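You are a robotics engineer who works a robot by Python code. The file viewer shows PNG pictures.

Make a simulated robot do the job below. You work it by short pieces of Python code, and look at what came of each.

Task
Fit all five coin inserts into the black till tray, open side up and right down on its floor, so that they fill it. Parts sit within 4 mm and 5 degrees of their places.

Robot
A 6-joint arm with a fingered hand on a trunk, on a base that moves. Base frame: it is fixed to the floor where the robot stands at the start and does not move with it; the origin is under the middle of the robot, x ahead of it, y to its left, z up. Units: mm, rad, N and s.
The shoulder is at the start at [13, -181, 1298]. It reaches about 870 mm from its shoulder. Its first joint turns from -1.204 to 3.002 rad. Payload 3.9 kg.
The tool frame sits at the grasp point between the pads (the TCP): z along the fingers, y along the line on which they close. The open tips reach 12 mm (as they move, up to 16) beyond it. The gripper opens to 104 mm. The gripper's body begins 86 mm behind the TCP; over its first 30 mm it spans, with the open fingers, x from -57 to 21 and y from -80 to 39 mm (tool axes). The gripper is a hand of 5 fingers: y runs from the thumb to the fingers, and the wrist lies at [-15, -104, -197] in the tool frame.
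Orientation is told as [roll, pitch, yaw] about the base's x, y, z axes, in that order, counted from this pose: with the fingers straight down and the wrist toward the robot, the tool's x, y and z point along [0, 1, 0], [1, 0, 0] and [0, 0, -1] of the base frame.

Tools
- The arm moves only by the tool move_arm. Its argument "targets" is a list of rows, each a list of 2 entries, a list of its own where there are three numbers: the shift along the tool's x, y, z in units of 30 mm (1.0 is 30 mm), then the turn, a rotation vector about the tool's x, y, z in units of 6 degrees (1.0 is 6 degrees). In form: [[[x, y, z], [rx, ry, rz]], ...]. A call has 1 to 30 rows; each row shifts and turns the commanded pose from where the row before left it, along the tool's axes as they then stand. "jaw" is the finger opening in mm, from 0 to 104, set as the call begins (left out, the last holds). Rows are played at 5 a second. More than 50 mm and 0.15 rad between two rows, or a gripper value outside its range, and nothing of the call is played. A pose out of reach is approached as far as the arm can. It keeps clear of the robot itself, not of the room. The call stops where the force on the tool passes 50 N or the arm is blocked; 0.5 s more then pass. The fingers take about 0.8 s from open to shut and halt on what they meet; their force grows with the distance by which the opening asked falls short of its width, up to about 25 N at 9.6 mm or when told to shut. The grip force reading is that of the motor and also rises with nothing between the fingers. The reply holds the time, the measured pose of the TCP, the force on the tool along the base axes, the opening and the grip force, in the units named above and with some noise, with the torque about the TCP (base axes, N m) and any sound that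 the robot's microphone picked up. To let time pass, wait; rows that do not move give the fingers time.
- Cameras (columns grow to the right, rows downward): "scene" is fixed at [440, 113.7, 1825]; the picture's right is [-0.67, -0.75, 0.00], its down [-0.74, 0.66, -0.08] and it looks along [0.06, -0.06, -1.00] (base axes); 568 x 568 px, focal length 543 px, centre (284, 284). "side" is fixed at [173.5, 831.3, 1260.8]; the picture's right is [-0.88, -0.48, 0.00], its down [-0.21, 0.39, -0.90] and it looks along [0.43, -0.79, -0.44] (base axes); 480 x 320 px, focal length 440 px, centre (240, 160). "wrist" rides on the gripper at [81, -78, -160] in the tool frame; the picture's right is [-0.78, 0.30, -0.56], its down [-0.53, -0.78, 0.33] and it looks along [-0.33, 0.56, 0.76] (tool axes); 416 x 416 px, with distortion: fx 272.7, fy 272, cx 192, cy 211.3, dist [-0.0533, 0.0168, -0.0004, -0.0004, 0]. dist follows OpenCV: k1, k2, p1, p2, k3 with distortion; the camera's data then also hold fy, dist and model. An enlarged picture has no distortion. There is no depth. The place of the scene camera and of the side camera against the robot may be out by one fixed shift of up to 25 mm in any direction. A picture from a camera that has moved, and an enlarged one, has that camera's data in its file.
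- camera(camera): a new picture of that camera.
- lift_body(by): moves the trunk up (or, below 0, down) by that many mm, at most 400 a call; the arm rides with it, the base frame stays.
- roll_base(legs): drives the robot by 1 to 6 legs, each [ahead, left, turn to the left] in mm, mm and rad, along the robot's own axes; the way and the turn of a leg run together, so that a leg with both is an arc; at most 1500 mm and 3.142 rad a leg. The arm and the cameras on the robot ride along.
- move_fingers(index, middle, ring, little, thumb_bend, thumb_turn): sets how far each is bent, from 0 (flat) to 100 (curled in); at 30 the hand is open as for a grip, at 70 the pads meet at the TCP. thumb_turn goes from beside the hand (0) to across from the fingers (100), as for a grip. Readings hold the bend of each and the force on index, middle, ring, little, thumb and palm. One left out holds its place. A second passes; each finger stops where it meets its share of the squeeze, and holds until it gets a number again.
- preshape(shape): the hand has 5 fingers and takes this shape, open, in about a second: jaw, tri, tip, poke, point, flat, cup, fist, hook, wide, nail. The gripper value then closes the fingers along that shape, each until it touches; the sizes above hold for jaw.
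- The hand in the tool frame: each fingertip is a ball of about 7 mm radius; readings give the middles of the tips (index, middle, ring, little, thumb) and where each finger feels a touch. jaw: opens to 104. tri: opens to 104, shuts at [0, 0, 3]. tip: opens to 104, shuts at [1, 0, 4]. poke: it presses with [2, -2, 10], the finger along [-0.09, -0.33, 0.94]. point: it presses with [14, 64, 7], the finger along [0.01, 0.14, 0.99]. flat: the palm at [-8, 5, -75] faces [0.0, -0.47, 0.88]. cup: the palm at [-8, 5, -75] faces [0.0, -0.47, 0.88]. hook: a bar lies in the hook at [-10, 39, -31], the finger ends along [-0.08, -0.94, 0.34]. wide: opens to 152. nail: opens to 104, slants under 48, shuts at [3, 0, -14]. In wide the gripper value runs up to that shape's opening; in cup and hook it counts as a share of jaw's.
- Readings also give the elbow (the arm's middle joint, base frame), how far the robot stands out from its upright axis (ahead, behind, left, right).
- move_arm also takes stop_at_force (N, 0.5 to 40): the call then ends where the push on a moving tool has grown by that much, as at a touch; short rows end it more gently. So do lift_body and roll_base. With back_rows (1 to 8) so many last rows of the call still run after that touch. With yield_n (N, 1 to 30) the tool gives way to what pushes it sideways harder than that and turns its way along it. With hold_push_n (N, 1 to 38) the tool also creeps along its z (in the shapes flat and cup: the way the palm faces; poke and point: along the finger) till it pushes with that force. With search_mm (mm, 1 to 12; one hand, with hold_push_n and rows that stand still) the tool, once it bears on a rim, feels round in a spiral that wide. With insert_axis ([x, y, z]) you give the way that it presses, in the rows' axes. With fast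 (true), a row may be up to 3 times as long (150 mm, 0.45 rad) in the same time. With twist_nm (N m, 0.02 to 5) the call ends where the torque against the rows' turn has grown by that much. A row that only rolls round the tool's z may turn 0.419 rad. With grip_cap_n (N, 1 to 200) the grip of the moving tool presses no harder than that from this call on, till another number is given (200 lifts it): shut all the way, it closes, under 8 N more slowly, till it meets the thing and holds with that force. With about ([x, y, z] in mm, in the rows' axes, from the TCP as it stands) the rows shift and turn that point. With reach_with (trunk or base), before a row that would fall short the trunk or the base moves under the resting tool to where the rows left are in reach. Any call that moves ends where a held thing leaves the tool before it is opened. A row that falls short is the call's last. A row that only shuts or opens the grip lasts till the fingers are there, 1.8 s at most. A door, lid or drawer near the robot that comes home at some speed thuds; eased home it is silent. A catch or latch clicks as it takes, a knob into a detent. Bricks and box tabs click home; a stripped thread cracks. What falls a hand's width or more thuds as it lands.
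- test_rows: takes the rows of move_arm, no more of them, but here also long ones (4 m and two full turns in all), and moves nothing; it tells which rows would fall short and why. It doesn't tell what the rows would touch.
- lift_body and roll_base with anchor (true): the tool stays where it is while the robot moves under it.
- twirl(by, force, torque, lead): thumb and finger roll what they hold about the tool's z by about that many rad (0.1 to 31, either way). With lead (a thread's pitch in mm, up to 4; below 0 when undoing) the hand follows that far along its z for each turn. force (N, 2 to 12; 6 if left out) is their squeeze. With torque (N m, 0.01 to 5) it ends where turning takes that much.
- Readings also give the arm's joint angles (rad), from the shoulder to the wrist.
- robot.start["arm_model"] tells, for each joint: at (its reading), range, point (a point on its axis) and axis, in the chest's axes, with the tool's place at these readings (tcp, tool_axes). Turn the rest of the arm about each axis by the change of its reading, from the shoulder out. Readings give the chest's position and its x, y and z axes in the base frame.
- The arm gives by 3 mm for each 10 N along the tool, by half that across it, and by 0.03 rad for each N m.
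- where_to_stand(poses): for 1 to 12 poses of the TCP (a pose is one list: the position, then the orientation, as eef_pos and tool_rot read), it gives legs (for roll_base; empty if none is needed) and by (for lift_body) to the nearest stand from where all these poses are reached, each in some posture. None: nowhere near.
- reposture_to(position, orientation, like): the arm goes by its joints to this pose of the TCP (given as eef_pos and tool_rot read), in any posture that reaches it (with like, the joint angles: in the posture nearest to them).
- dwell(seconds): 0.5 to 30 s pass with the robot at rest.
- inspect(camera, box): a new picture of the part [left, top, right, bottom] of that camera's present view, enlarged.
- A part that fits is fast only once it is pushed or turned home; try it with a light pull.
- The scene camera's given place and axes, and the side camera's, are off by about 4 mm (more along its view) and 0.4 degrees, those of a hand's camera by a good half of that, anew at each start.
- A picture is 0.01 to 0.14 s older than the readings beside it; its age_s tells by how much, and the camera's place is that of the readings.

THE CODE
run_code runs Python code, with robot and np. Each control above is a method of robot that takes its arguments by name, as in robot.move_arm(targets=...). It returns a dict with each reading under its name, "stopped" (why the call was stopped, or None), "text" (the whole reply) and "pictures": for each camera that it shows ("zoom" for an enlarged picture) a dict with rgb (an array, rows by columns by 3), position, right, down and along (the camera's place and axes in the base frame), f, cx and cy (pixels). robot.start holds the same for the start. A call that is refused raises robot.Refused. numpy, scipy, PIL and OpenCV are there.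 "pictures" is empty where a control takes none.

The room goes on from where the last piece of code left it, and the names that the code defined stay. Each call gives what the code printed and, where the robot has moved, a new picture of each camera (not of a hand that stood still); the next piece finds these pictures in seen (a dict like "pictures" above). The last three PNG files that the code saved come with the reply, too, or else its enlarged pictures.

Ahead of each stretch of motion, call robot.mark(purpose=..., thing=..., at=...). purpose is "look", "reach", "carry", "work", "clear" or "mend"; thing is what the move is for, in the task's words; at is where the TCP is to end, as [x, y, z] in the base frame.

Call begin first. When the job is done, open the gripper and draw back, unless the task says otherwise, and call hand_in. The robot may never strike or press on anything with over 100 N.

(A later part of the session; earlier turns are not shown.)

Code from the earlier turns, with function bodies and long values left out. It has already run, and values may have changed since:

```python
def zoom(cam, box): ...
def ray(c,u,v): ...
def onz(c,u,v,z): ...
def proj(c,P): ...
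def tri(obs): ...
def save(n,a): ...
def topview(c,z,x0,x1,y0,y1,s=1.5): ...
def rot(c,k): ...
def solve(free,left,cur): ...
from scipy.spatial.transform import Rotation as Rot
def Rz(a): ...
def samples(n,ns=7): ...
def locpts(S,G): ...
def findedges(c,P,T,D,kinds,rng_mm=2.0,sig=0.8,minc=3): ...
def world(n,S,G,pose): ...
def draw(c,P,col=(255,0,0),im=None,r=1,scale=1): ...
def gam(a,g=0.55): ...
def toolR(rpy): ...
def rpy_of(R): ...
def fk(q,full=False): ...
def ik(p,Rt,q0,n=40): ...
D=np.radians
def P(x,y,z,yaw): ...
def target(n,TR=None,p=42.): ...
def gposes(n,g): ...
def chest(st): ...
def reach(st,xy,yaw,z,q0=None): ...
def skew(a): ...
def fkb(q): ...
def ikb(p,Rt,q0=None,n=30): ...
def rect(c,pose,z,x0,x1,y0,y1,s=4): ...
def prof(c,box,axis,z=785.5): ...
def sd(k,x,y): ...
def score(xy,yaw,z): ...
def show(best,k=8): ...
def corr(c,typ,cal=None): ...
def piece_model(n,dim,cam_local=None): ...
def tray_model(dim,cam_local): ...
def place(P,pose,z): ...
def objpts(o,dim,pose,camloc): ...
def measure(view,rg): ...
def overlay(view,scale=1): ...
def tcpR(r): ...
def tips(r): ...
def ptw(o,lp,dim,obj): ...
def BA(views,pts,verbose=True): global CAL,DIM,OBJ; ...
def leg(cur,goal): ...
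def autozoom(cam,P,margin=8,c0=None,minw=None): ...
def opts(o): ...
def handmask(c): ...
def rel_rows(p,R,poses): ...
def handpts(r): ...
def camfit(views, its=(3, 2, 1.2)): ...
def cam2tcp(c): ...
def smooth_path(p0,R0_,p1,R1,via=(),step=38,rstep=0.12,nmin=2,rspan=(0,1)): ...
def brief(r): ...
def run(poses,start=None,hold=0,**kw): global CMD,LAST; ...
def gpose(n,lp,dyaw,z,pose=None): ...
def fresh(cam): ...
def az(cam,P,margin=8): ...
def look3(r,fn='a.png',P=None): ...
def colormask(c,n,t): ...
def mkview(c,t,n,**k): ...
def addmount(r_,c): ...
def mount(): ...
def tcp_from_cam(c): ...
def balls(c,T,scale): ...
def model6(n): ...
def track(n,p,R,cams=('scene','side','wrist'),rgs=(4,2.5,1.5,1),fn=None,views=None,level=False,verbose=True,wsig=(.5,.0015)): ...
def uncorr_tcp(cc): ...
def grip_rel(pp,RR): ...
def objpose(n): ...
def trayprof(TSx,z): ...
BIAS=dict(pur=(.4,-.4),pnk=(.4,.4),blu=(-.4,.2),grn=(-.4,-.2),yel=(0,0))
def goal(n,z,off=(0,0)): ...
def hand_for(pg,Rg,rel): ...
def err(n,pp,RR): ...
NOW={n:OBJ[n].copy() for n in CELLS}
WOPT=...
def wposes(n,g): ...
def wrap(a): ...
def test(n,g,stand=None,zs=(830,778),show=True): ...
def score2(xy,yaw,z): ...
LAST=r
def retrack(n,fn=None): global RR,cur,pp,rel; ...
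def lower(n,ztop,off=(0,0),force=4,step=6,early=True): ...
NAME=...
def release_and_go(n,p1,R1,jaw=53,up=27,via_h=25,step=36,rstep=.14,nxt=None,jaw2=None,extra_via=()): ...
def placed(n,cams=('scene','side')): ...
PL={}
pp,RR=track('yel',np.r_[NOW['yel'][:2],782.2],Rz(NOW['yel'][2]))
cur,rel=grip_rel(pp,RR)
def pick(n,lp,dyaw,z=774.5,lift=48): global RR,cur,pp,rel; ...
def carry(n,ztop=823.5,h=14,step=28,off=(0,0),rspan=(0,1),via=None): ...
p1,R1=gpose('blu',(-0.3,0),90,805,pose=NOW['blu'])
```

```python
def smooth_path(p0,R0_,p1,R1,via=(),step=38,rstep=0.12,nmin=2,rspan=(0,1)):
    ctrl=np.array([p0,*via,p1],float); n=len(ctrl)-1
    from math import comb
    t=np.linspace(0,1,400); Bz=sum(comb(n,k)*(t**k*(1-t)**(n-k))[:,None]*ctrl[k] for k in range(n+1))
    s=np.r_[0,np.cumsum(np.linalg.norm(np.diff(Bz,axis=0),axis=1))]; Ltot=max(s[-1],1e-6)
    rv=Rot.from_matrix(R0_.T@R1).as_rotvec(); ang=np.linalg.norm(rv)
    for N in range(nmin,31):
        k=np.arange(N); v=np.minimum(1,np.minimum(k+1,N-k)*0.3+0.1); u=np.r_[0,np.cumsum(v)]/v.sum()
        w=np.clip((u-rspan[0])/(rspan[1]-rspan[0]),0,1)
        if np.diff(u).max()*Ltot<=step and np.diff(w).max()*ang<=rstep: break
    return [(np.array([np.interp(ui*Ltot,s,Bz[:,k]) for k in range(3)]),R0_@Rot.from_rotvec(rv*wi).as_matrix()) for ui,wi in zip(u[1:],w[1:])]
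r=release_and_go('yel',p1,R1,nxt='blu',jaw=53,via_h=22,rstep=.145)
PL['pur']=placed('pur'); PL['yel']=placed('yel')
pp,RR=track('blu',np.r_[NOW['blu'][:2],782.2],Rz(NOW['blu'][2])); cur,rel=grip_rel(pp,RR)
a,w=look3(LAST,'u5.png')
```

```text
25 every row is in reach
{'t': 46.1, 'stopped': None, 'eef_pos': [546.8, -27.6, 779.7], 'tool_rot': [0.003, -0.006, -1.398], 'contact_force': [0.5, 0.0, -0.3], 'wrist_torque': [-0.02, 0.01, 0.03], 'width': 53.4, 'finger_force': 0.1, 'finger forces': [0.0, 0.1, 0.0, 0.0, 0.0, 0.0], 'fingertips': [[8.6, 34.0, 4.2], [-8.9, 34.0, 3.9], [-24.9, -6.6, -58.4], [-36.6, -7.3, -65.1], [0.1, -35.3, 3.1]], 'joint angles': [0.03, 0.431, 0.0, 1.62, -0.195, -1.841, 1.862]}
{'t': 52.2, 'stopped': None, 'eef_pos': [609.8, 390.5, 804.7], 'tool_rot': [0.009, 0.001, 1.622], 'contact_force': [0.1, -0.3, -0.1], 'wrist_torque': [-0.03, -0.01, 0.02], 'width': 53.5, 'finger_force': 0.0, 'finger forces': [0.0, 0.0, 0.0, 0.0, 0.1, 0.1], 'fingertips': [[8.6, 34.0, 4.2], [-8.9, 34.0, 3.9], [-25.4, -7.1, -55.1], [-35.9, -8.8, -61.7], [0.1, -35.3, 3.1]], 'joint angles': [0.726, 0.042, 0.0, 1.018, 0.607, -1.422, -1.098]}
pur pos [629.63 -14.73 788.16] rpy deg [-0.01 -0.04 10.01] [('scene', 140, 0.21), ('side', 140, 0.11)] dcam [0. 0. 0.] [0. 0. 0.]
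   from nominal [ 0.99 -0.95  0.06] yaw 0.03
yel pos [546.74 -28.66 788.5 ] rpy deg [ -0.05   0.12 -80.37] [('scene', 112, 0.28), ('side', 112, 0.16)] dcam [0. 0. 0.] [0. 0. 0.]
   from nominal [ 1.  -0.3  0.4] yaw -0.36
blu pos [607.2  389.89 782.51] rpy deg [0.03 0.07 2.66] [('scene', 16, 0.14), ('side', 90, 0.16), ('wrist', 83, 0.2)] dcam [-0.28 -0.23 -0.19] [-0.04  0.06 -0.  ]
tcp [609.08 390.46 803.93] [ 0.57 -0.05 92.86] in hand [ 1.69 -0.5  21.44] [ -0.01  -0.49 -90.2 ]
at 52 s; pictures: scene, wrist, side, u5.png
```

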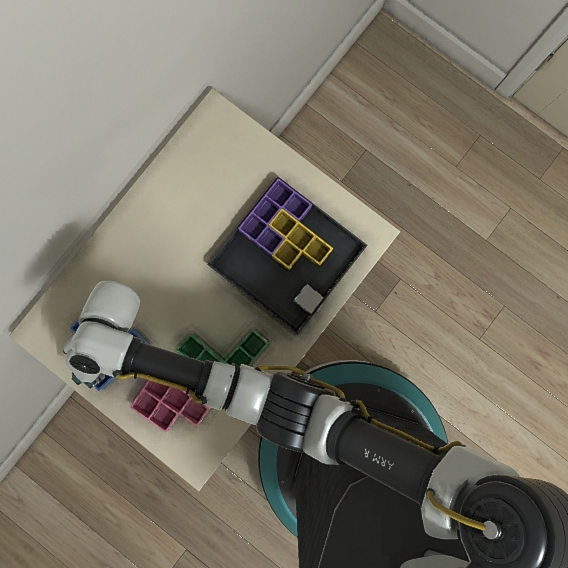

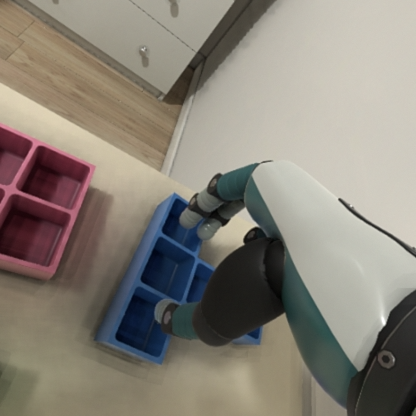

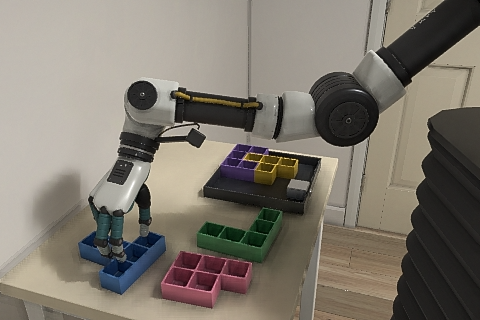

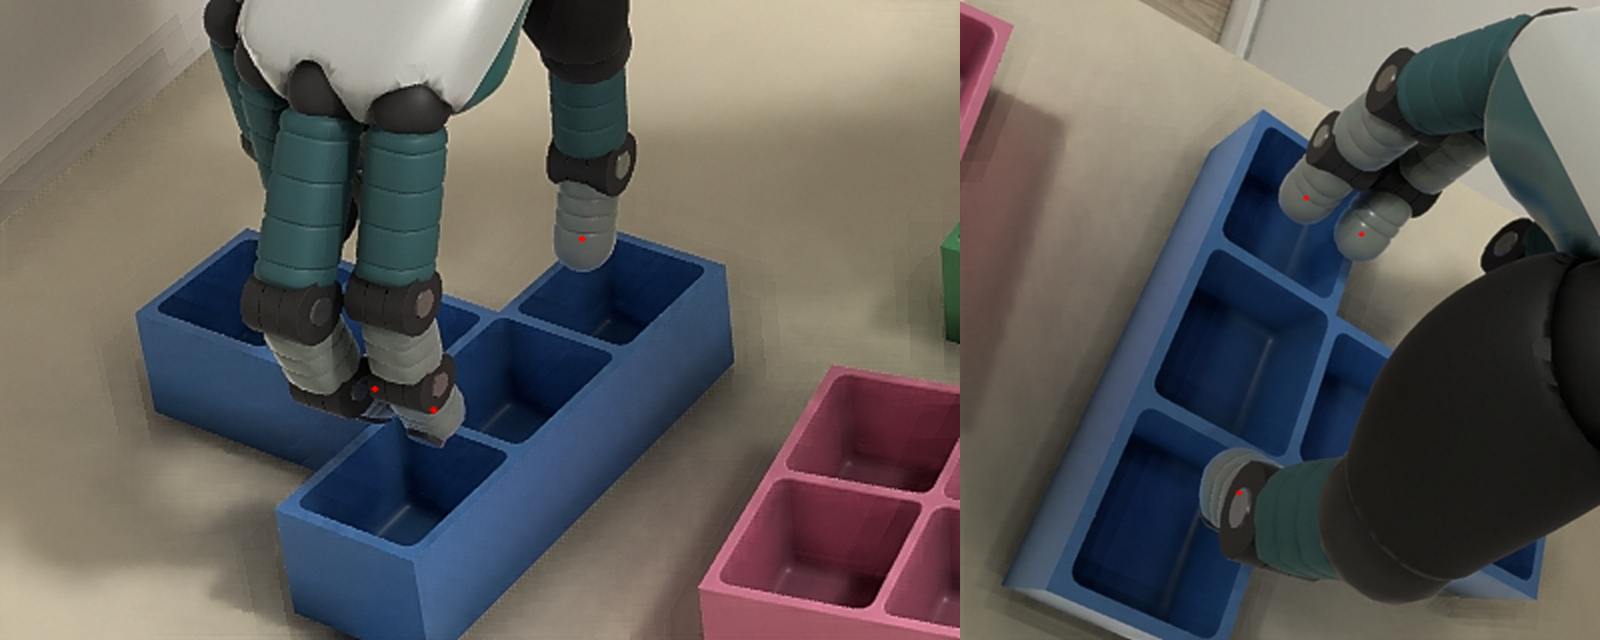

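```python
print(pick('blu',(-0.5,0.3),90,z=775.8,lift=48))
a,w=look3(LAST,'u6.png')
```

```text
{'t': 54.5, 'stopped': None, 'eef_pos': [605.7, 390.1, 776.9], 'tool_rot': [-0.004, 0.0, 1.612], 'contact_force': [1.4, 0.3, -0.2], 'wrist_torque': [0.02, 0.0, 0.0], 'width': 53.5, 'finger_force': 0.0, 'finger forces': [0.1, 0.1, 0.1, 0.0, 0.1, 0.0], 'fingertips': [[8.6, 34.0, 4.2], [-8.9, 34.0, 3.9], [-25.4, -7.1, -55.1], [-35.9, -8.8, -61.7], [0.1, -35.3, 3.1]], 'joint angles': [0.707, 0.035, 0.0, 0.965, 0.604, -1.344, -1.134]}
{'t': 55.6, 'stopped': None, 'eef_pos': [605.7, 389.9, 776.5], 'tool_rot': [-0.004, 0.0, 1.612], 'contact_force': [-0.2, -0.7, 0.3], 'wrist_torque': [0.02, 0.02, -0.01], 'width': 39.0, 'finger_force': 25.2, 'finger forces': [9.9, 9.2, 0.0, 0.0, 19.1, 0.0], 'fingertips': [[9.0, 26.1, 4.9], [-8.9, 26.0, 4.7], [-24.8, -6.8, -58.2], [-35.6, -7.5, -64.0], [-0.3, -28.3, 3.1]], 'joint angles': [0.707, 0.035, 0.0, 0.963, 0.604, -1.344, -1.134]}
blu pos [606.98 389.2  782.56] rpy deg [0.07 0.05 2.96] [('scene', 20, 0.18), ('side', 67, 0.16), ('wrist', 60, 0.14)] dcam [-0.12  0.56 -0.59] [ 0.01  0.06 -0.  ]
tcp [605.45 389.87 776.18] [-0.06 -0.1  92.26] in hand [-1.51 -0.72 -6.38] [ -0.03   0.12 -89.3 ]
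{'t': 56.9, 'stopped': None, 'eef_pos': [604.0, 390.8, 823.4], 'tool_rot': [-0.002, 0.001, 1.612], 'contact_force': [-0.2, -0.1, -0.2], 'wrist_torque': [0.02, 0.05, 0.0], 'width': 35.3, 'finger_force': 24.7, 'finger forces': [12.8, 11.9, 0.1, 0.0, 24.3, 0.0], 'fingertips': [[9.0, 26.1, 4.9], [-8.9, 26.0, 4.7], [-24.6, -5.1, -64.6], [-37.2, -6.1, -70.2], [-0.3, -28.3, 3.1]], 'joint angles': [0.696, 0.037, 0.0, 1.134, 0.59, -1.478, -1.044]}
blu pos [607.06 389.76 830.31] rpy deg [0.25 1.46 3.11] [('scene', 19, 0.15), ('side', 69, 0.18), ('wrist', 61, 0.16)] dcam [-0.61  0.02 -0.65] [-0.03  0.11 -0.02]
tcp [605.2  390.18 823.97] [-0.02 -0.03 92.29] in hand [-1.84 -0.49 -6.34] [  0.21   1.47 -89.17]
True
at 57 s; pictures: scene, wrist, side, u6.png
```

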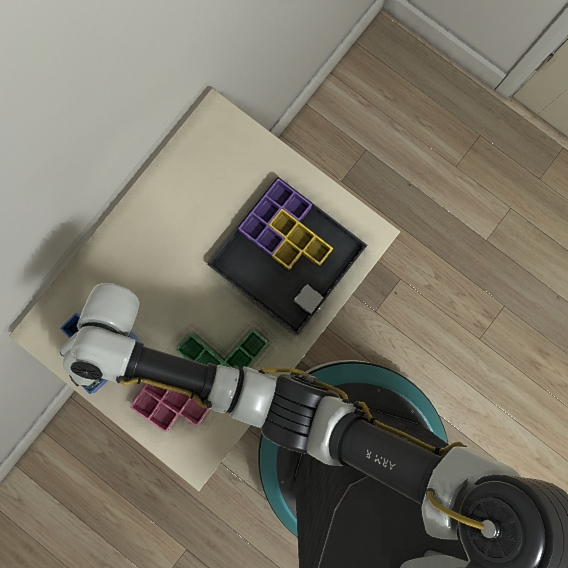

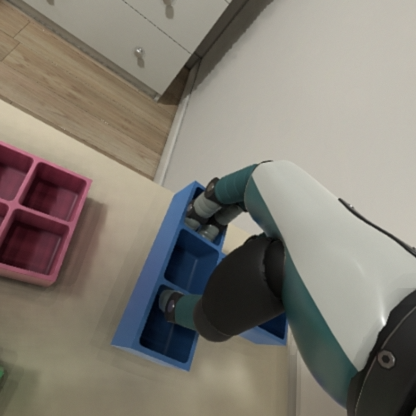

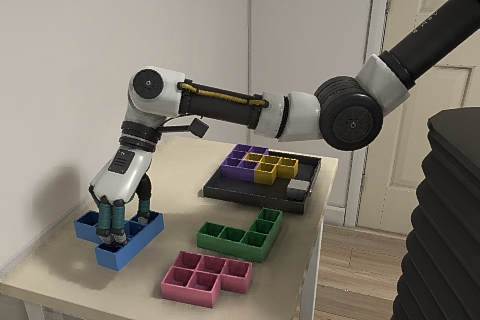

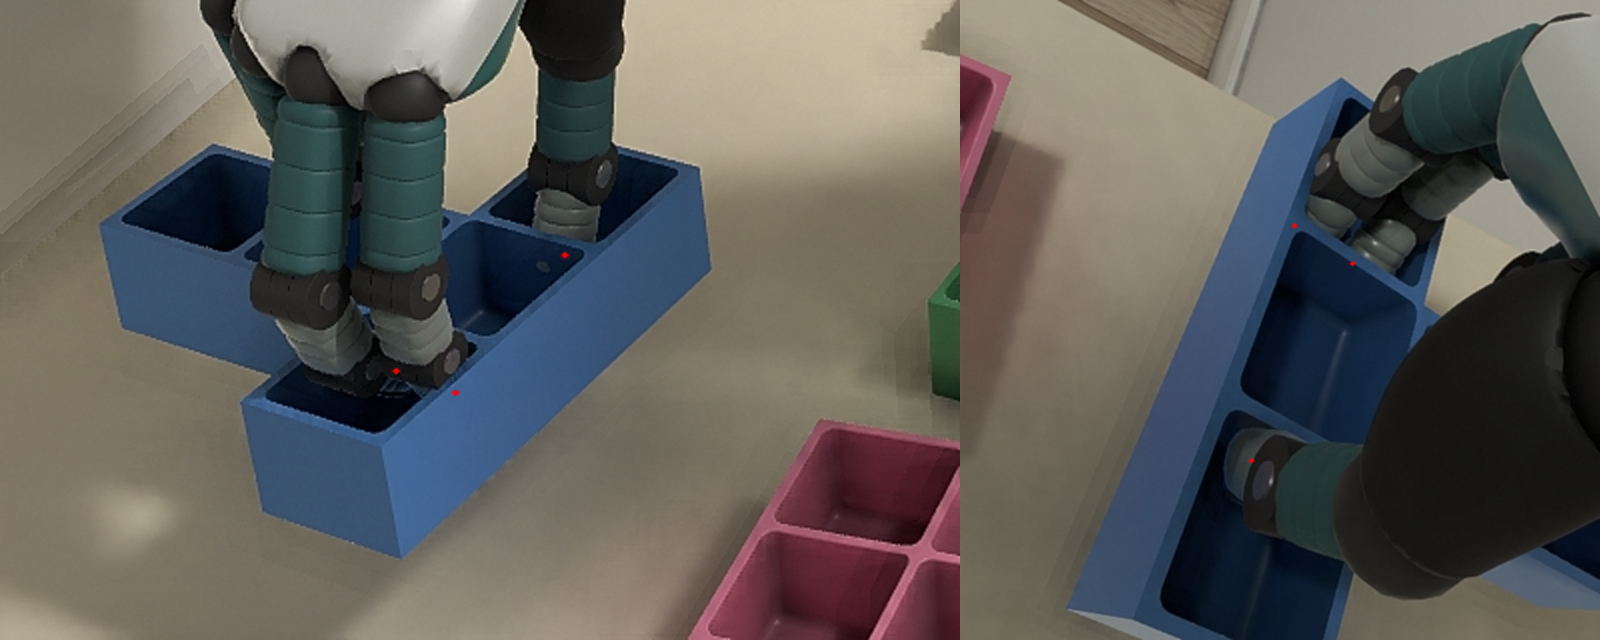

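```python
BIAS['blu']=(-0.2,0.2)
e=carry('blu',ztop=828,h=20,step=32)
```

```text
14 every row is in reach
{'t': 61.0, 'stopped': None, 'eef_pos': [483.5, 89.7, 821.0], 'tool_rot': [-0.03, -0.003, 0.163], 'contact_force': [0.6, 0.6, -1.6], 'wrist_torque': [0.03, -0.01, 0.0], 'width': 35.1, 'finger_force': 25.0, 'finger forces': [13.2, 11.9, 0.1, 0.1, 24.5, 0.1], 'fingertips': [[9.0, 26.1, 4.9], [-8.9, 26.0, 4.7], [-24.7, -5.7, -65.7], [-36.7, -4.8, -71.0], [1.6, -28.5, 3.2]], 'joint angles': [-0.379, 0.459, 0.0, 2.201, 0.003, -1.239, 0.675]}
blu pos [483.42  88.81 826.84] rpy deg [  0.1    0.34 -80.65] [('scene', 41, 0.18), ('side', 94, 0.14), ('wrist', 58, 0.19)] dcam [ 0.21  0.37 -0.29] [ 0.08  0.   -0.08]
tcp [483.74  90.52 820.52] [-1.63 -0.23  9.25] in hand [-1.82 -0.57 -6.27] [ -0.12   1.96 -89.89]
err tray-frame mean [1.01 0.26] rot deg [ 0.34 -0.1  -0.63] top z 826.69 worst xy [1.29 0.72] z spread 0.57
at 61 s; pictures: scene, wrist, side
```

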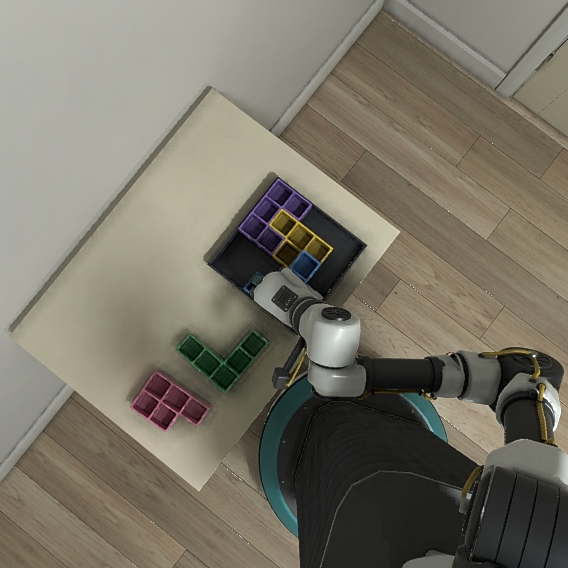

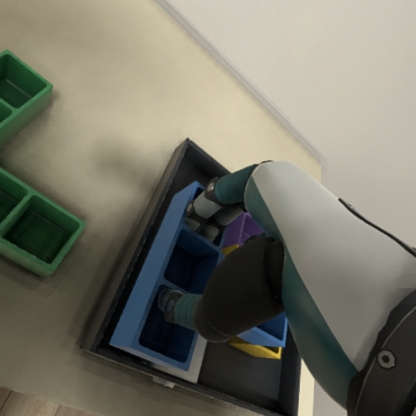

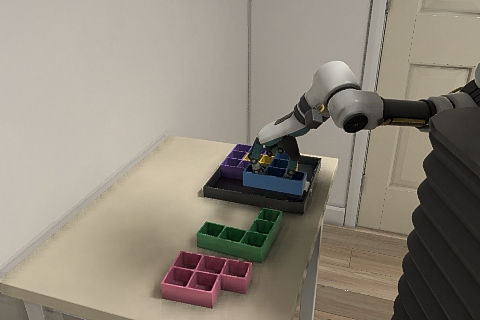

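```python
e=lower('blu',821.3,step=3)
```

```text
{'t': 61.9, 'stopped': None, 'eef_pos': [481.3, 89.5, 815.9], 'tool_rot': [-0.028, -0.003, 0.172], 'contact_force': [0.4, 0.5, -0.9], 'wrist_torque': [0.03, -0.04, 0.02], 'width': 35.1, 'finger_force': 25.6, 'finger forces': [13.0, 11.8, 0.1, 0.1, 24.6, 0.0], 'fingertips': [[9.0, 26.1, 4.9], [-8.9, 26.0, 4.7], [-24.7, -5.7, -65.7], [-36.7, -4.8, -71.0], [1.6, -28.5, 3.2]], 'joint angles': [-0.389, 0.456, 0.0, 2.194, 0.003, -1.215, 0.67]}
blu pos [481.33  88.35 821.95] rpy deg [  0.14   0.44 -80.11] [('scene', 41, 0.17), ('side', 99, 0.16), ('wrist', 59, 0.19)] dcam [ 0.86 -0.43 -0.13] [ 0.04 -0.03 -0.06]
tcp [481.63  90.1  815.72] [-1.55 -0.25  9.73] in hand [-1.84 -0.56 -6.19] [ -0.11   2.   -89.84]
err tray-frame mean [-0.87  0.23] rot deg [ 0.44 -0.14 -0.09] top z 821.76 worst xy [0.96 0.29] z spread 0.75
at 62 s; pictures: scene, wrist, side, 333_zoom.png, 334_zoom.png, 336_zoom.png
```

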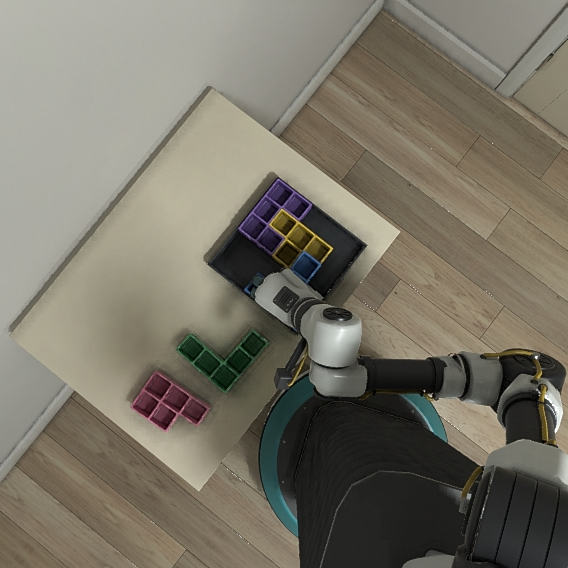

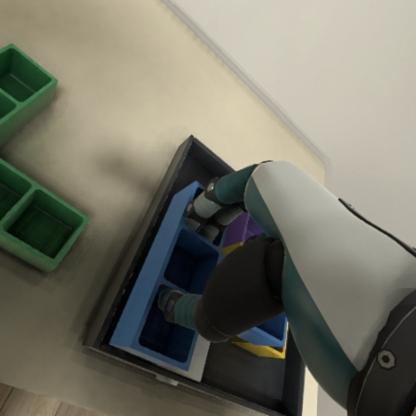

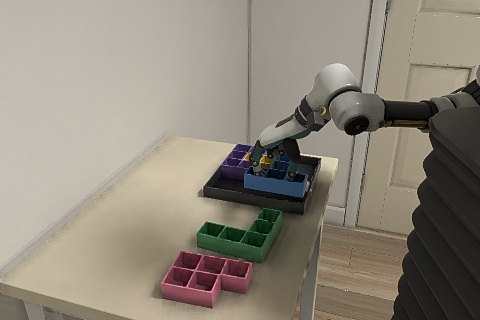

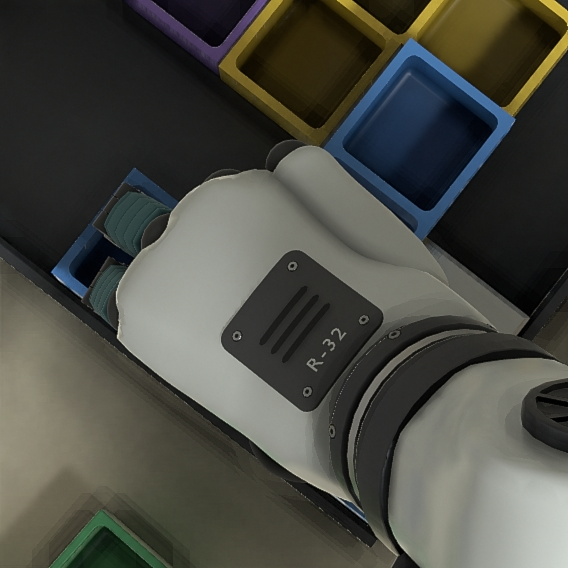

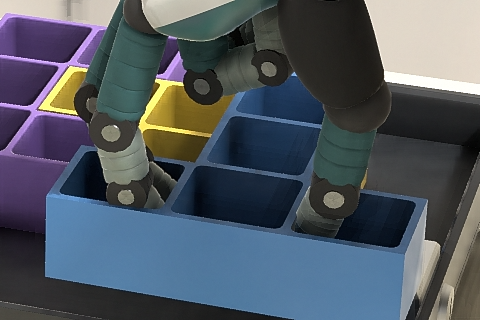

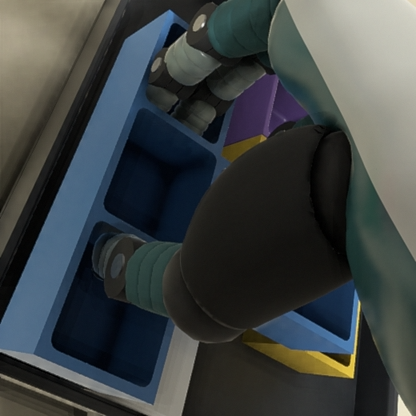

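```python
BIAS['blu']=(-0.4,0.25)
e=lower('blu',788.8,step=5,force=4)
```

```text
{'t': 63.6, 'stopped': None, 'eef_pos': [482.0, 91.1, 783.6], 'tool_rot': [-0.04, 0.0, 0.171], 'contact_force': [-0.5, -1.2, -1.5], 'wrist_torque': [0.04, -0.01, -0.01], 'width': 35.0, 'finger_force': 24.9, 'finger forces': [13.2, 11.8, 0.0, 0.1, 24.7, 0.1], 'fingertips': [[9.0, 26.1, 4.9], [-8.9, 26.0, 4.7], [-24.7, -5.7, -65.7], [-36.7, -4.8, -71.0], [1.6, -28.5, 3.2]], 'joint angles': [-0.379, 0.38, 0.0, 2.093, -0.045, -1.131, 0.62]}
blu pos [482.01  88.23 789.36] rpy deg [  0.01   0.06 -80.06] [('scene', 41, 0.28), ('side', 95, 0.18), ('wrist', 58, 0.17)] dcam [ 1.16  0.9  -0.16] [ 0.1  -0.04  0.04]
tcp [482.32  89.81 783.06] [-2.13 -0.26  9.81] in hand [-1.73 -0.55 -6.24] [ -0.25   2.19 -89.87]
err tray-frame mean [-0.07 -0.27] rot deg [ 0.06 -0.01 -0.04] top z 789.34 worst xy [0.12 0.3 ] z spread 0.09
at 64 s; pictures: scene, wrist, side, 340_zoom.png, 341_zoom.png, 343_zoom.png
```

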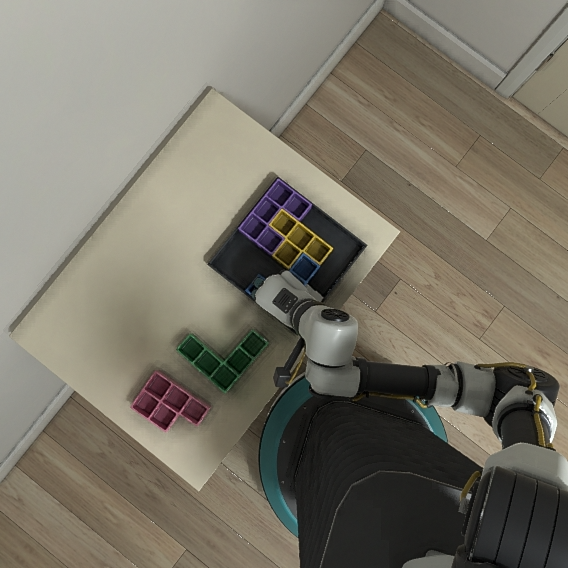

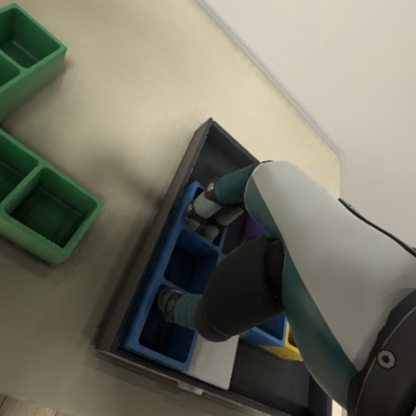

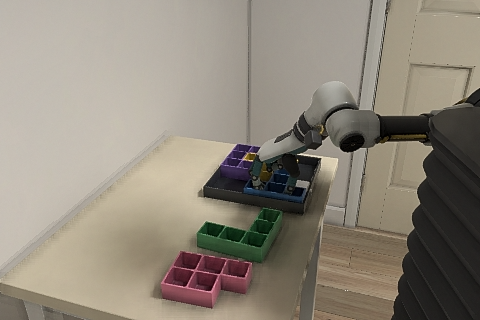

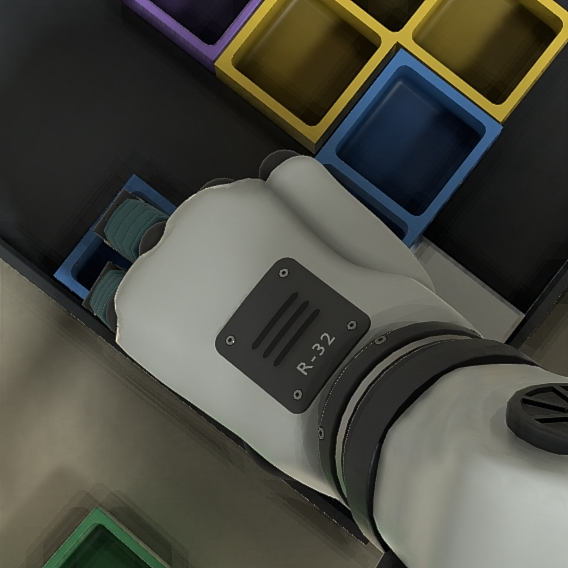

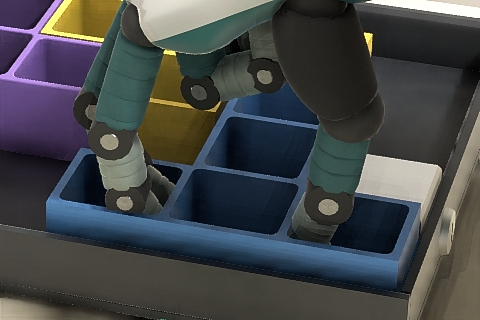

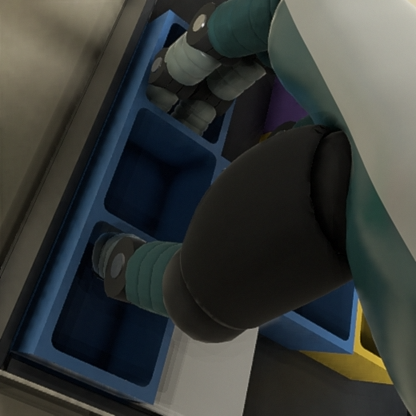

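```python
BIAS['blu']=(-0.5,0.2)
e=lower('blu',788.2,step=5,force=4)
ST=np.array([(x,y,D(h),-42) for x in np.arange(-160,-39,20) for y in np.arange(60,361,30) for h in np.arange(20,57,4)])
CH=[chest(s) for s in ST];CC=np.array([c[0] for c in CH]);CR=np.array([c[1] for c in CH])
SW={}
for n,gi in (('grn',2),('grn',3),('pnk',0)):
    SW[n,gi]=np.min([score2(xy,a,z) for z in (776,832) for xy,a in wposes(n,WOPT[n][gi])],0)
for gi in (2,3):
    s_=np.minimum(SW['grn',gi],SW['pnk',0])
    for k in np.argsort(-s_)[:5]:
        print(gi,ST[k,:2],np.degrees(ST[k,2]).round(),SW['grn',gi][k].round(2),SW['pnk',0][k].round(2),[test(n,WOPT[n][g],stand=ST[k,:3],zs=(840,772),show=False)[:70] for n,g in(('grn',gi),('pnk',0))])
```

```text
{'t': 64.5, 'stopped': None, 'eef_pos': [481.0, 89.4, 783.4], 'tool_rot': [-0.038, -0.002, 0.176], 'contact_force': [0.4, 0.4, 1.5], 'wrist_torque': [0.05, 0.05, 0.01], 'width': 35.0, 'finger_force': 24.9, 'finger forces': [13.4, 12.1, 0.1, 0.0, 24.8, 0.1], 'fingertips': [[9.0, 26.1, 4.9], [-8.9, 26.0, 4.7], [-24.7, -5.7, -65.7], [-36.7, -4.8, -71.0], [1.6, -28.5, 3.2]], 'joint angles': [-0.379, 0.384, 0.0, 2.089, -0.038, -1.126, 0.616]}
blu pos [481.82  88.4  788.59] rpy deg [ -0.08   0.06 -79.81] [('scene', 40, 0.19), ('side', 93, 0.18), ('wrist', 60, 0.16)] dcam [0.53 0.5  0.01] [ 0.02 -0.01  0.  ]
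tcp [482.18  89.91 782.14] [-2.09 -0.1  10.17] in hand [-1.66 -0.61 -6.4 ] [ -0.17   2.15 -89.97]
err tray-frame mean [-0.06 -0.02] rot deg [0.06 0.08 0.21] top z 788.56 worst xy [0.16 0.17] z spread 0.15
2 [-160.   60.] 44.0 0.3 0.29 ['every row is in reach', 'every row is in reach']
2 [-140.   90.] 40.0 0.31 0.25 ['every row is in reach', 'every row is in reach']
2 [-160.  120.] 36.0 0.26 0.25 ['every row is in reach', 'every row is in reach']
2 [-160.  150.] 36.0 0.23 0.28 ['every row is in reach', 'every row is in reach']
2 [-140.  180.] 32.0 0.24 0.23 ['every row is in reach', 'every row is in reach']
3 [-160.  270.] 24.0 0.22 0.26 ['every row is in reach', 'every row is in reach']
3 [-140.  300.] 20.0 0.22 0.22 ['every row is in reach', 'every row is in reach']
3 [-140.  330.] 20.0 0.21 0.28 ['every row is in reach', 'every row is in reach']
3 [-160.  240.] 24.0 0.23 0.21 ['every row is in reach', 'every row is in reach']
3 [-160.  300.] 20.0 0.26 0.21 ['every row is in reach', 'every row is in reach']
at 64 s; pictures: scene, wrist, side, 347_zoom.png, 348_zoom.png, 350_zoom.png
```

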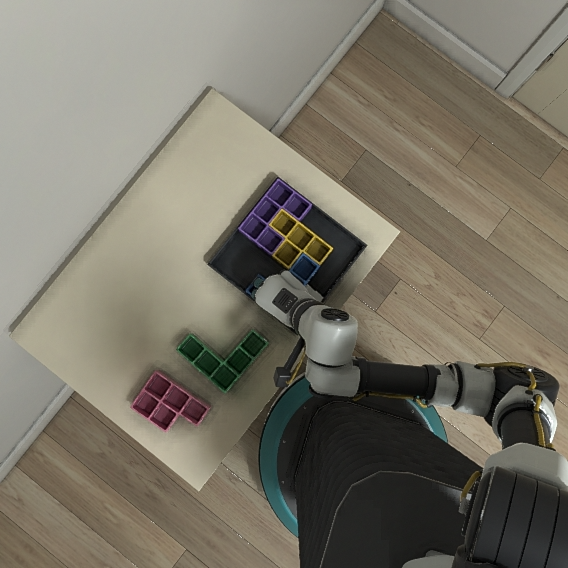

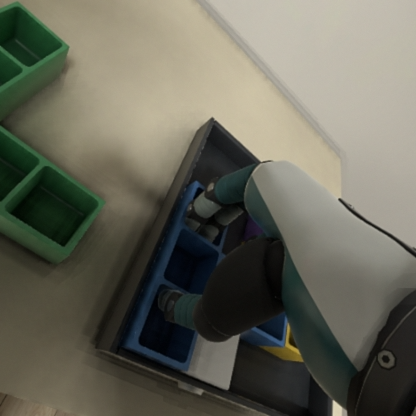

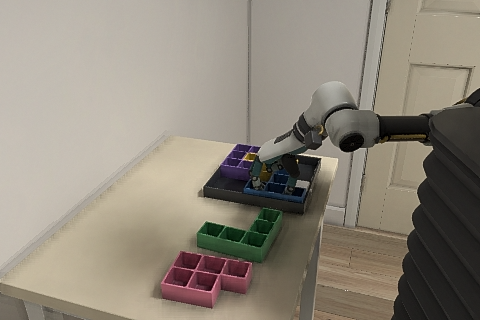

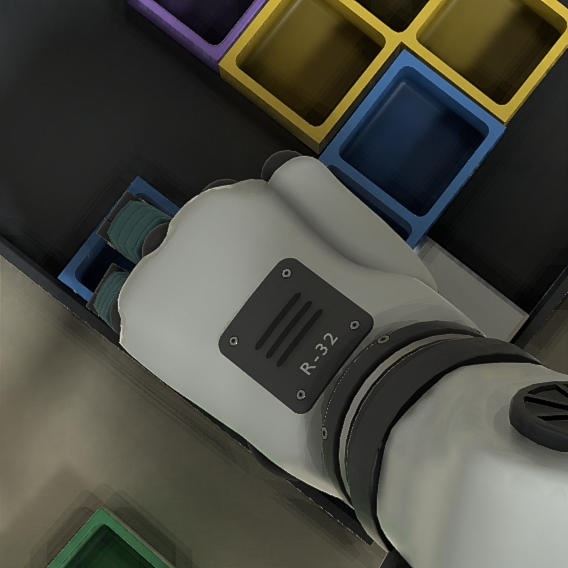

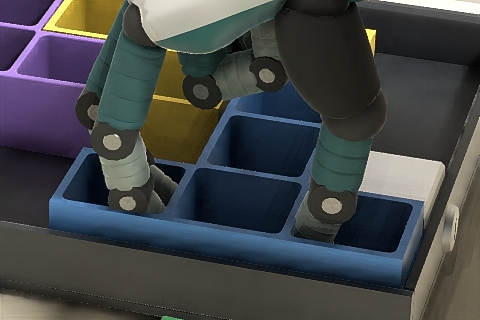

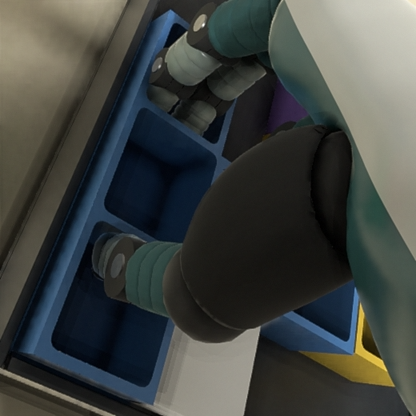

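```python
stand=(-135,155,D(35))
print([test(n,WOPT[n][g],stand=stand,zs=(840,772),show=False)[:70] for n,g in(('grn',2),('pnk',0))])
robot.mark(purpose='clear',thing=NAME['blu'],at=(cur[0]+[0,0,36]).round(1).tolist())
r=run([],hold=1,jaw=53)
assert r['width']>45
r=run(smooth_path(*cur,cur[0]+[0,0,36],cur[1],step=13),start=cur)
PL['blu']=placed('blu')
print(r['robot x, y, heading'],leg(np.array(r['robot x, y, heading']),stand))
```

```text
['every row is in reach', 'every row is in reach']
{'t': 65.8, 'stopped': None, 'eef_pos': [482.1, 90.8, 781.5], 'tool_rot': [-0.038, 0.002, 0.176], 'contact_force': [-0.7, -0.3, 0.3], 'wrist_torque': [0.0, 0.02, 0.04], 'width': 54.8, 'finger_force': 0.0, 'finger forces': [0.2, 0.0, 0.1, 0.1, 0.0, 0.1], 'fingertips': [[9.5, 34.5, 4.2], [-9.1, 34.0, 3.8], [-24.5, -7.5, -57.4], [-37.6, -7.6, -62.6], [-0.2, -35.3, 2.7]], 'joint angles': [-0.375, 0.38, 0.0, 2.086, -0.042, -1.127, 0.613]}
{'t': 67.0, 'stopped': None, 'eef_pos': [482.7, 90.8, 817.3], 'tool_rot': [-0.038, 0.001, 0.176], 'contact_force': [0.2, -0.3, 0.5], 'wrist_torque': [-0.02, 0.01, -0.01], 'width': 53.6, 'finger_force': 0.0, 'finger forces': [0.0, 0.0, 0.0, 0.0, 0.1, 0.1], 'fingertips': [[9.4, 33.0, 4.3], [-9.1, 34.0, 3.8], [-25.1, -7.2, -55.9], [-36.9, -8.0, -61.9], [-0.2, -35.3, 2.7]], 'joint angles': [-0.377, 0.449, 0.0, 2.194, 0.002, -1.234, 0.651]}
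blu pos [482.27  88.77 788.6 ] rpy deg [ -0.1    0.06 -79.68] [('scene', 35, 0.29), ('side', 127, 0.16)] dcam [0. 0. 0.] [0. 0. 0.]
   from nominal [-0.1   0.43  0.5 ] yaw 0.33
[12.3, 217.3, 0.542] [-157.48502644391755, 28.05632803918104, 0.06886523819801527]
at 67 s; pictures: scene, wrist, side, 376_zoom.png, 377_zoom.png
```

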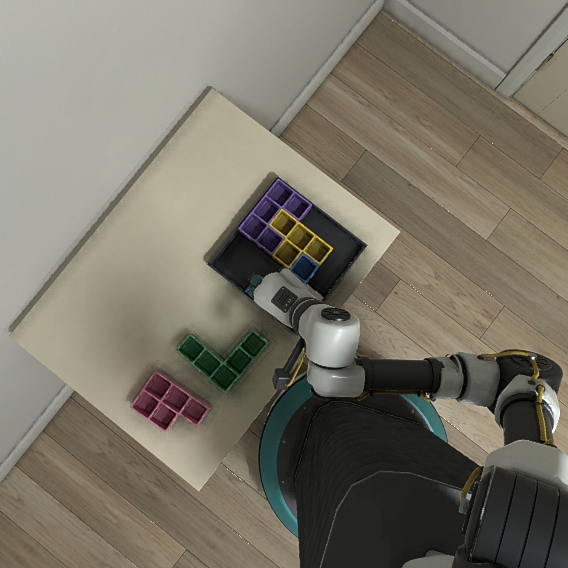

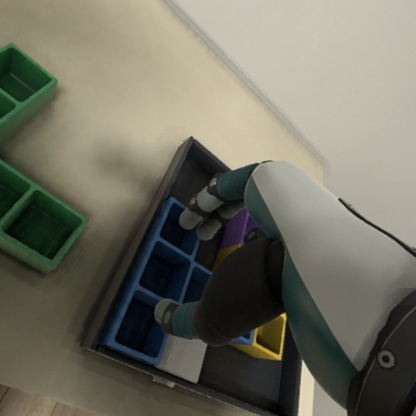

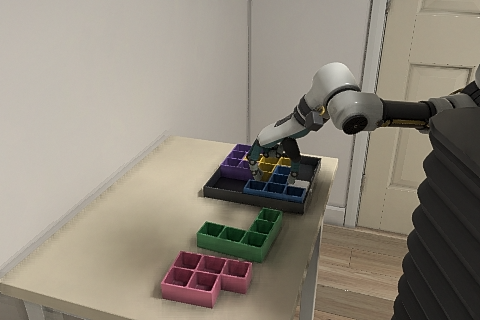

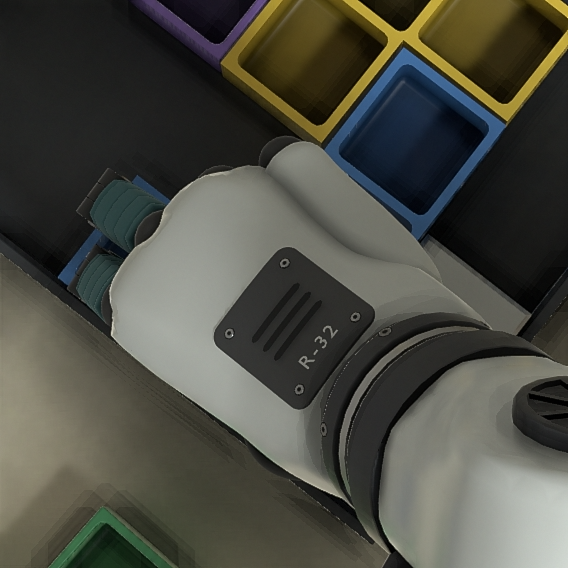

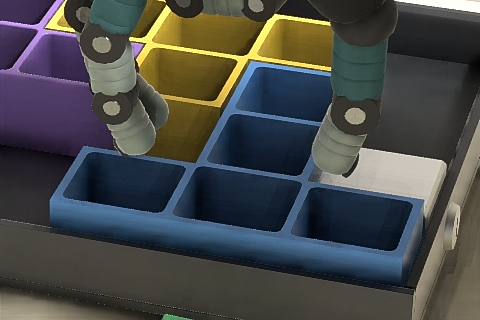

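```python
p1,R1=gpose('grn',(42,0.4),0,805,pose=NOW['grn'])
robot.mark(purpose='reach',thing=NAME['grn'],at=p1.round(1).tolist())
r=robot.roll_base(legs=[leg(np.array(LAST['robot x, y, heading']),stand)],anchor=True); LAST=r; CMD=None; brief(r); print(r['robot x, y, heading'])
assert r['stopped'] is None
STN=np.array(r['robot x, y, heading'])
cur=tcp_from_cam(fresh('wrist'))
path=smooth_path(*cur,p1,R1,via=[cur[0]+[0,40,12],p1+[0,-10,30]],step=36)
t=robot.test_rows(targets=rel_rows(*cur,path+[(p1-[0,0,32],R1)]))['text'].split('\n')[0]; print(len(path),t)
assert t.startswith('every')
r=run(path,start=cur)
pp,RR=track('grn',np.r_[NOW['grn'][:2],782.2],Rz(NOW['grn'][2])); cur,rel=grip_rel(pp,RR)
for n in ('pur','yel','blu'): PL[n]=placed(n)
a,w=look3(LAST,'u7.png')
```

```text
{'t': 71.1, 'stopped': None, 'eef_pos': [481.7, 88.9, 817.1], 'tool_rot': [-0.039, 0.007, 0.172], 'contact_force': [0.1, 0.3, 0.5], 'wrist_torque': [0.0, 0.0, 0.03], 'width': 53.6, 'finger_force': 0.0, 'finger forces': [0.0, 0.0, 0.1, 0.1, 0.0, 0.0], 'fingertips': [[9.4, 33.0, 4.3], [-9.1, 34.0, 3.8], [-25.1, -7.2, -55.9], [-36.9, -8.0, -61.9], [-0.2, -35.3, 2.7]], 'joint angles': [0.099, 0.412, 0.0, 1.74, 0.077, -1.255, 0.511]}
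[-132.5, 148.5, 0.613]
7 every row is in reach
{'t': 73.6, 'stopped': None, 'eef_pos': [483.6, 265.2, 806.1], 'tool_rot': [-0.004, 0.0, 0.124], 'contact_force': [-0.8, -0.6, 0.1], 'wrist_torque': [0.0, 0.02, 0.01], 'width': 53.6, 'finger_force': 0.1, 'finger forces': [0.0, 0.0, 0.0, 0.0, 0.0, 0.0], 'fingertips': [[9.4, 33.0, 4.3], [-9.1, 34.0, 3.8], [-25.1, -7.2, -55.9], [-36.9, -8.0, -61.9], [-0.2, -35.3, 2.7]], 'joint angles': [0.414, -0.04, 0.0, 1.368, -0.356, -1.189, 0.529]}
grn pos [443.8  259.19 782.33] rpy deg [ 0.   -0.04  6.96] [('scene', 48, 0.33), ('side', 118, 0.13), ('wrist', 106, 0.1)] dcam [ 0.65  0.17 -0.39] [ 0.07 -0.06  0.08]
tcp [484.6  265.38 805.7 ] [-0.11  0.01  7.13] in hand [ -1.04 -41.25  23.38] [ 0.11 -0.05 -0.17]
pur pos [629.64 -14.74 788.13] rpy deg [-0.06 -0.33 10.02] [('scene', 140, 0.2), ('side', 72, 0.14)] dcam [0. 0. 0.] [0. 0. 0.]
   from nominal [ 0.99 -0.96  0.03] yaw 0.03
yel pos [546.72 -28.81 787.91] rpy deg [ -0.14   0.68 -80.33] [('scene', 112, 0.2), ('side', 1, 0.28)] dcam [0. 0. 0.] [0. 0. 0.]
   from nominal [ 0.96 -0.44 -0.19] yaw -0.32
blu pos [482.19  88.74 788.59] rpy deg [ -0.09   0.08 -79.64] [('scene', 140, 0.35), ('side', 99, 0.22)] dcam [0. 0. 0.] [0. 0. 0.]
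   from nominal [-0.19  0.42  0.49] yaw 0.38
at 74 s; pictures: scene, wrist, side, u7.png
```

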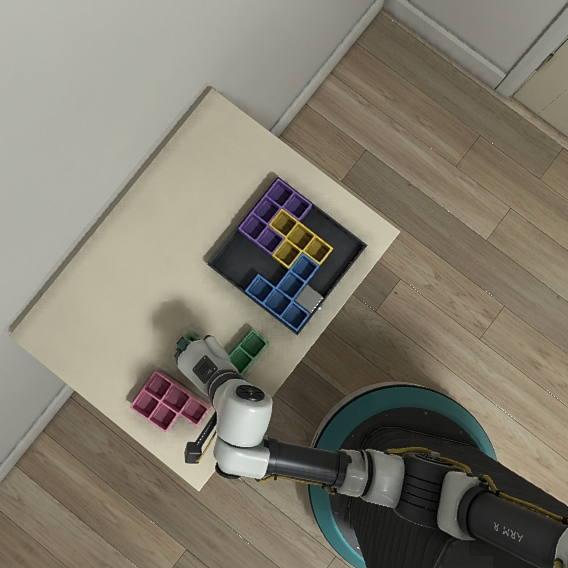

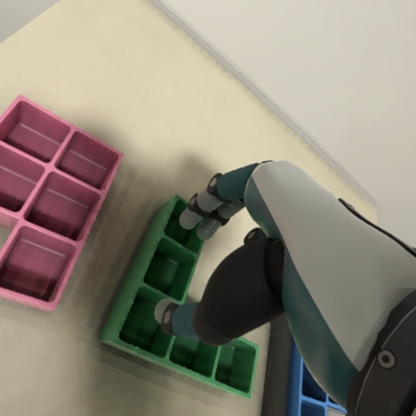

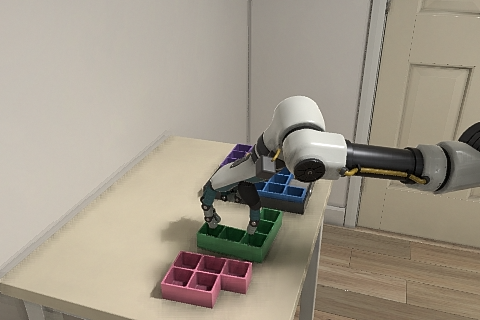

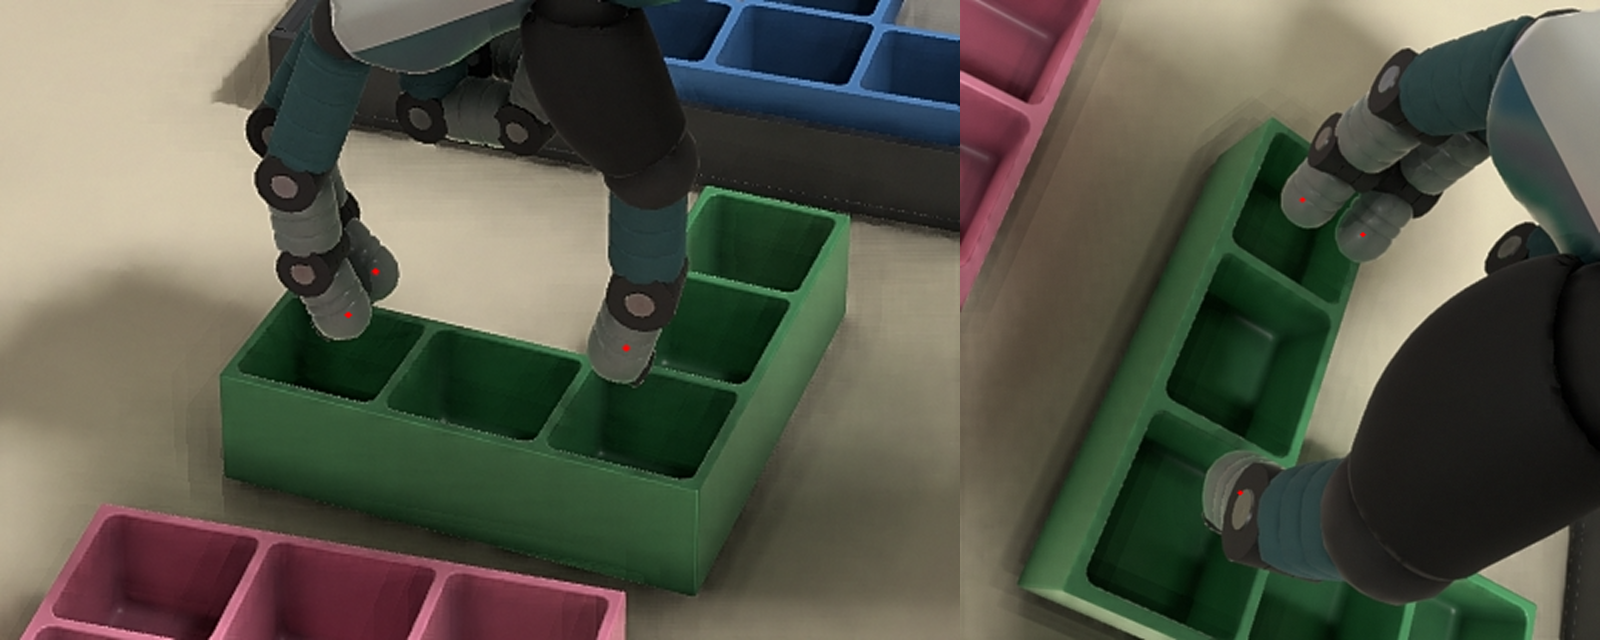

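```python
print(pick('grn',(42.5,0.1),0,z=775.3,lift=50))
a,w=look3(LAST,'u8.png')
```

```text
{'t': 75.5, 'stopped': None, 'eef_pos': [484.0, 264.1, 775.0], 'tool_rot': [-0.004, 0.002, 0.124], 'contact_force': [-0.3, 0.7, 0.0], 'wrist_torque': [0.02, -0.01, 0.0], 'width': 53.6, 'finger_force': 0.0, 'finger forces': [0.0, 0.1, 0.1, 0.1, 0.0, 0.1], 'fingertips': [[9.4, 33.0, 4.3], [-9.1, 34.0, 3.8], [-25.1, -7.2, -55.9], [-36.9, -8.0, -61.9], [-0.2, -35.3, 2.7]], 'joint angles': [0.401, -0.033, 0.0, 1.279, -0.367, -1.094, 0.565]}
{'t': 76.8, 'stopped': None, 'eef_pos': [483.7, 263.7, 774.7], 'tool_rot': [-0.004, 0.002, 0.124], 'contact_force': [-0.3, -1.1, -0.6], 'wrist_torque': [0.03, 0.04, 0.0], 'width': 36.7, 'finger_force': 25.0, 'finger forces': [12.0, 11.9, 0.0, 0.1, 24.1, 0.0], 'fingertips': [[7.4, 26.4, 3.3], [-8.8, 25.8, 3.1], [-25.0, -6.8, -59.3], [-35.4, -8.1, -64.9], [0.0, -28.4, 3.8]], 'joint angles': [0.4, -0.033, 0.0, 1.283, -0.365, -1.096, 0.565]}
grn pos [442.2  259.04 782.35] rpy deg [-0.03 -0.08  6.58] [('scene', 44, 0.37), ('side', 112, 0.13), ('wrist', 106, 0.11)] dcam [ 0.01  0.48 -0.59] [ 0.1  -0.    0.04]
tcp [484.53 263.61 774.64] [-0.06  0.01  7.11] in hand [  0.69 -42.57  -7.71] [ 0.03 -0.09 -0.53]
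{'t': 78.1, 'stopped': None, 'eef_pos': [483.0, 263.4, 825.4], 'tool_rot': [-0.004, 0.002, 0.124], 'contact_force': [0.5, -0.2, -1.1], 'wrist_torque': [0.0, -0.02, 0.0], 'width': 35.5, 'finger_force': 24.6, 'finger forces': [12.2, 12.0, 0.0, 0.0, 24.3, 0.0], 'fingertips': [[7.4, 26.4, 3.3], [-8.2, 25.7, 4.0], [-24.8, -4.4, -66.3], [-37.0, -6.0, -70.1], [0.0, -28.4, 3.8]], 'joint angles': [0.419, -0.038, 0.0, 1.426, -0.346, -1.248, 0.506]}
grn pos [442.06 258.47 833.37] rpy deg [ 1.31 -0.24  7.09] [('scene', 49, 0.46), ('side', 109, 0.11), ('wrist', 108, 0.13)] dcam [ 0.35  0.3  -0.46] [ 0.12 -0.04  0.  ]
tcp [484.37 263.41 825.82] [-0.05 -0.04  7.07] in hand [  0.3  -42.59  -7.58] [ 1.36 -0.2   0.01]
True
at 78 s; pictures: scene, wrist, side, u8.png
```

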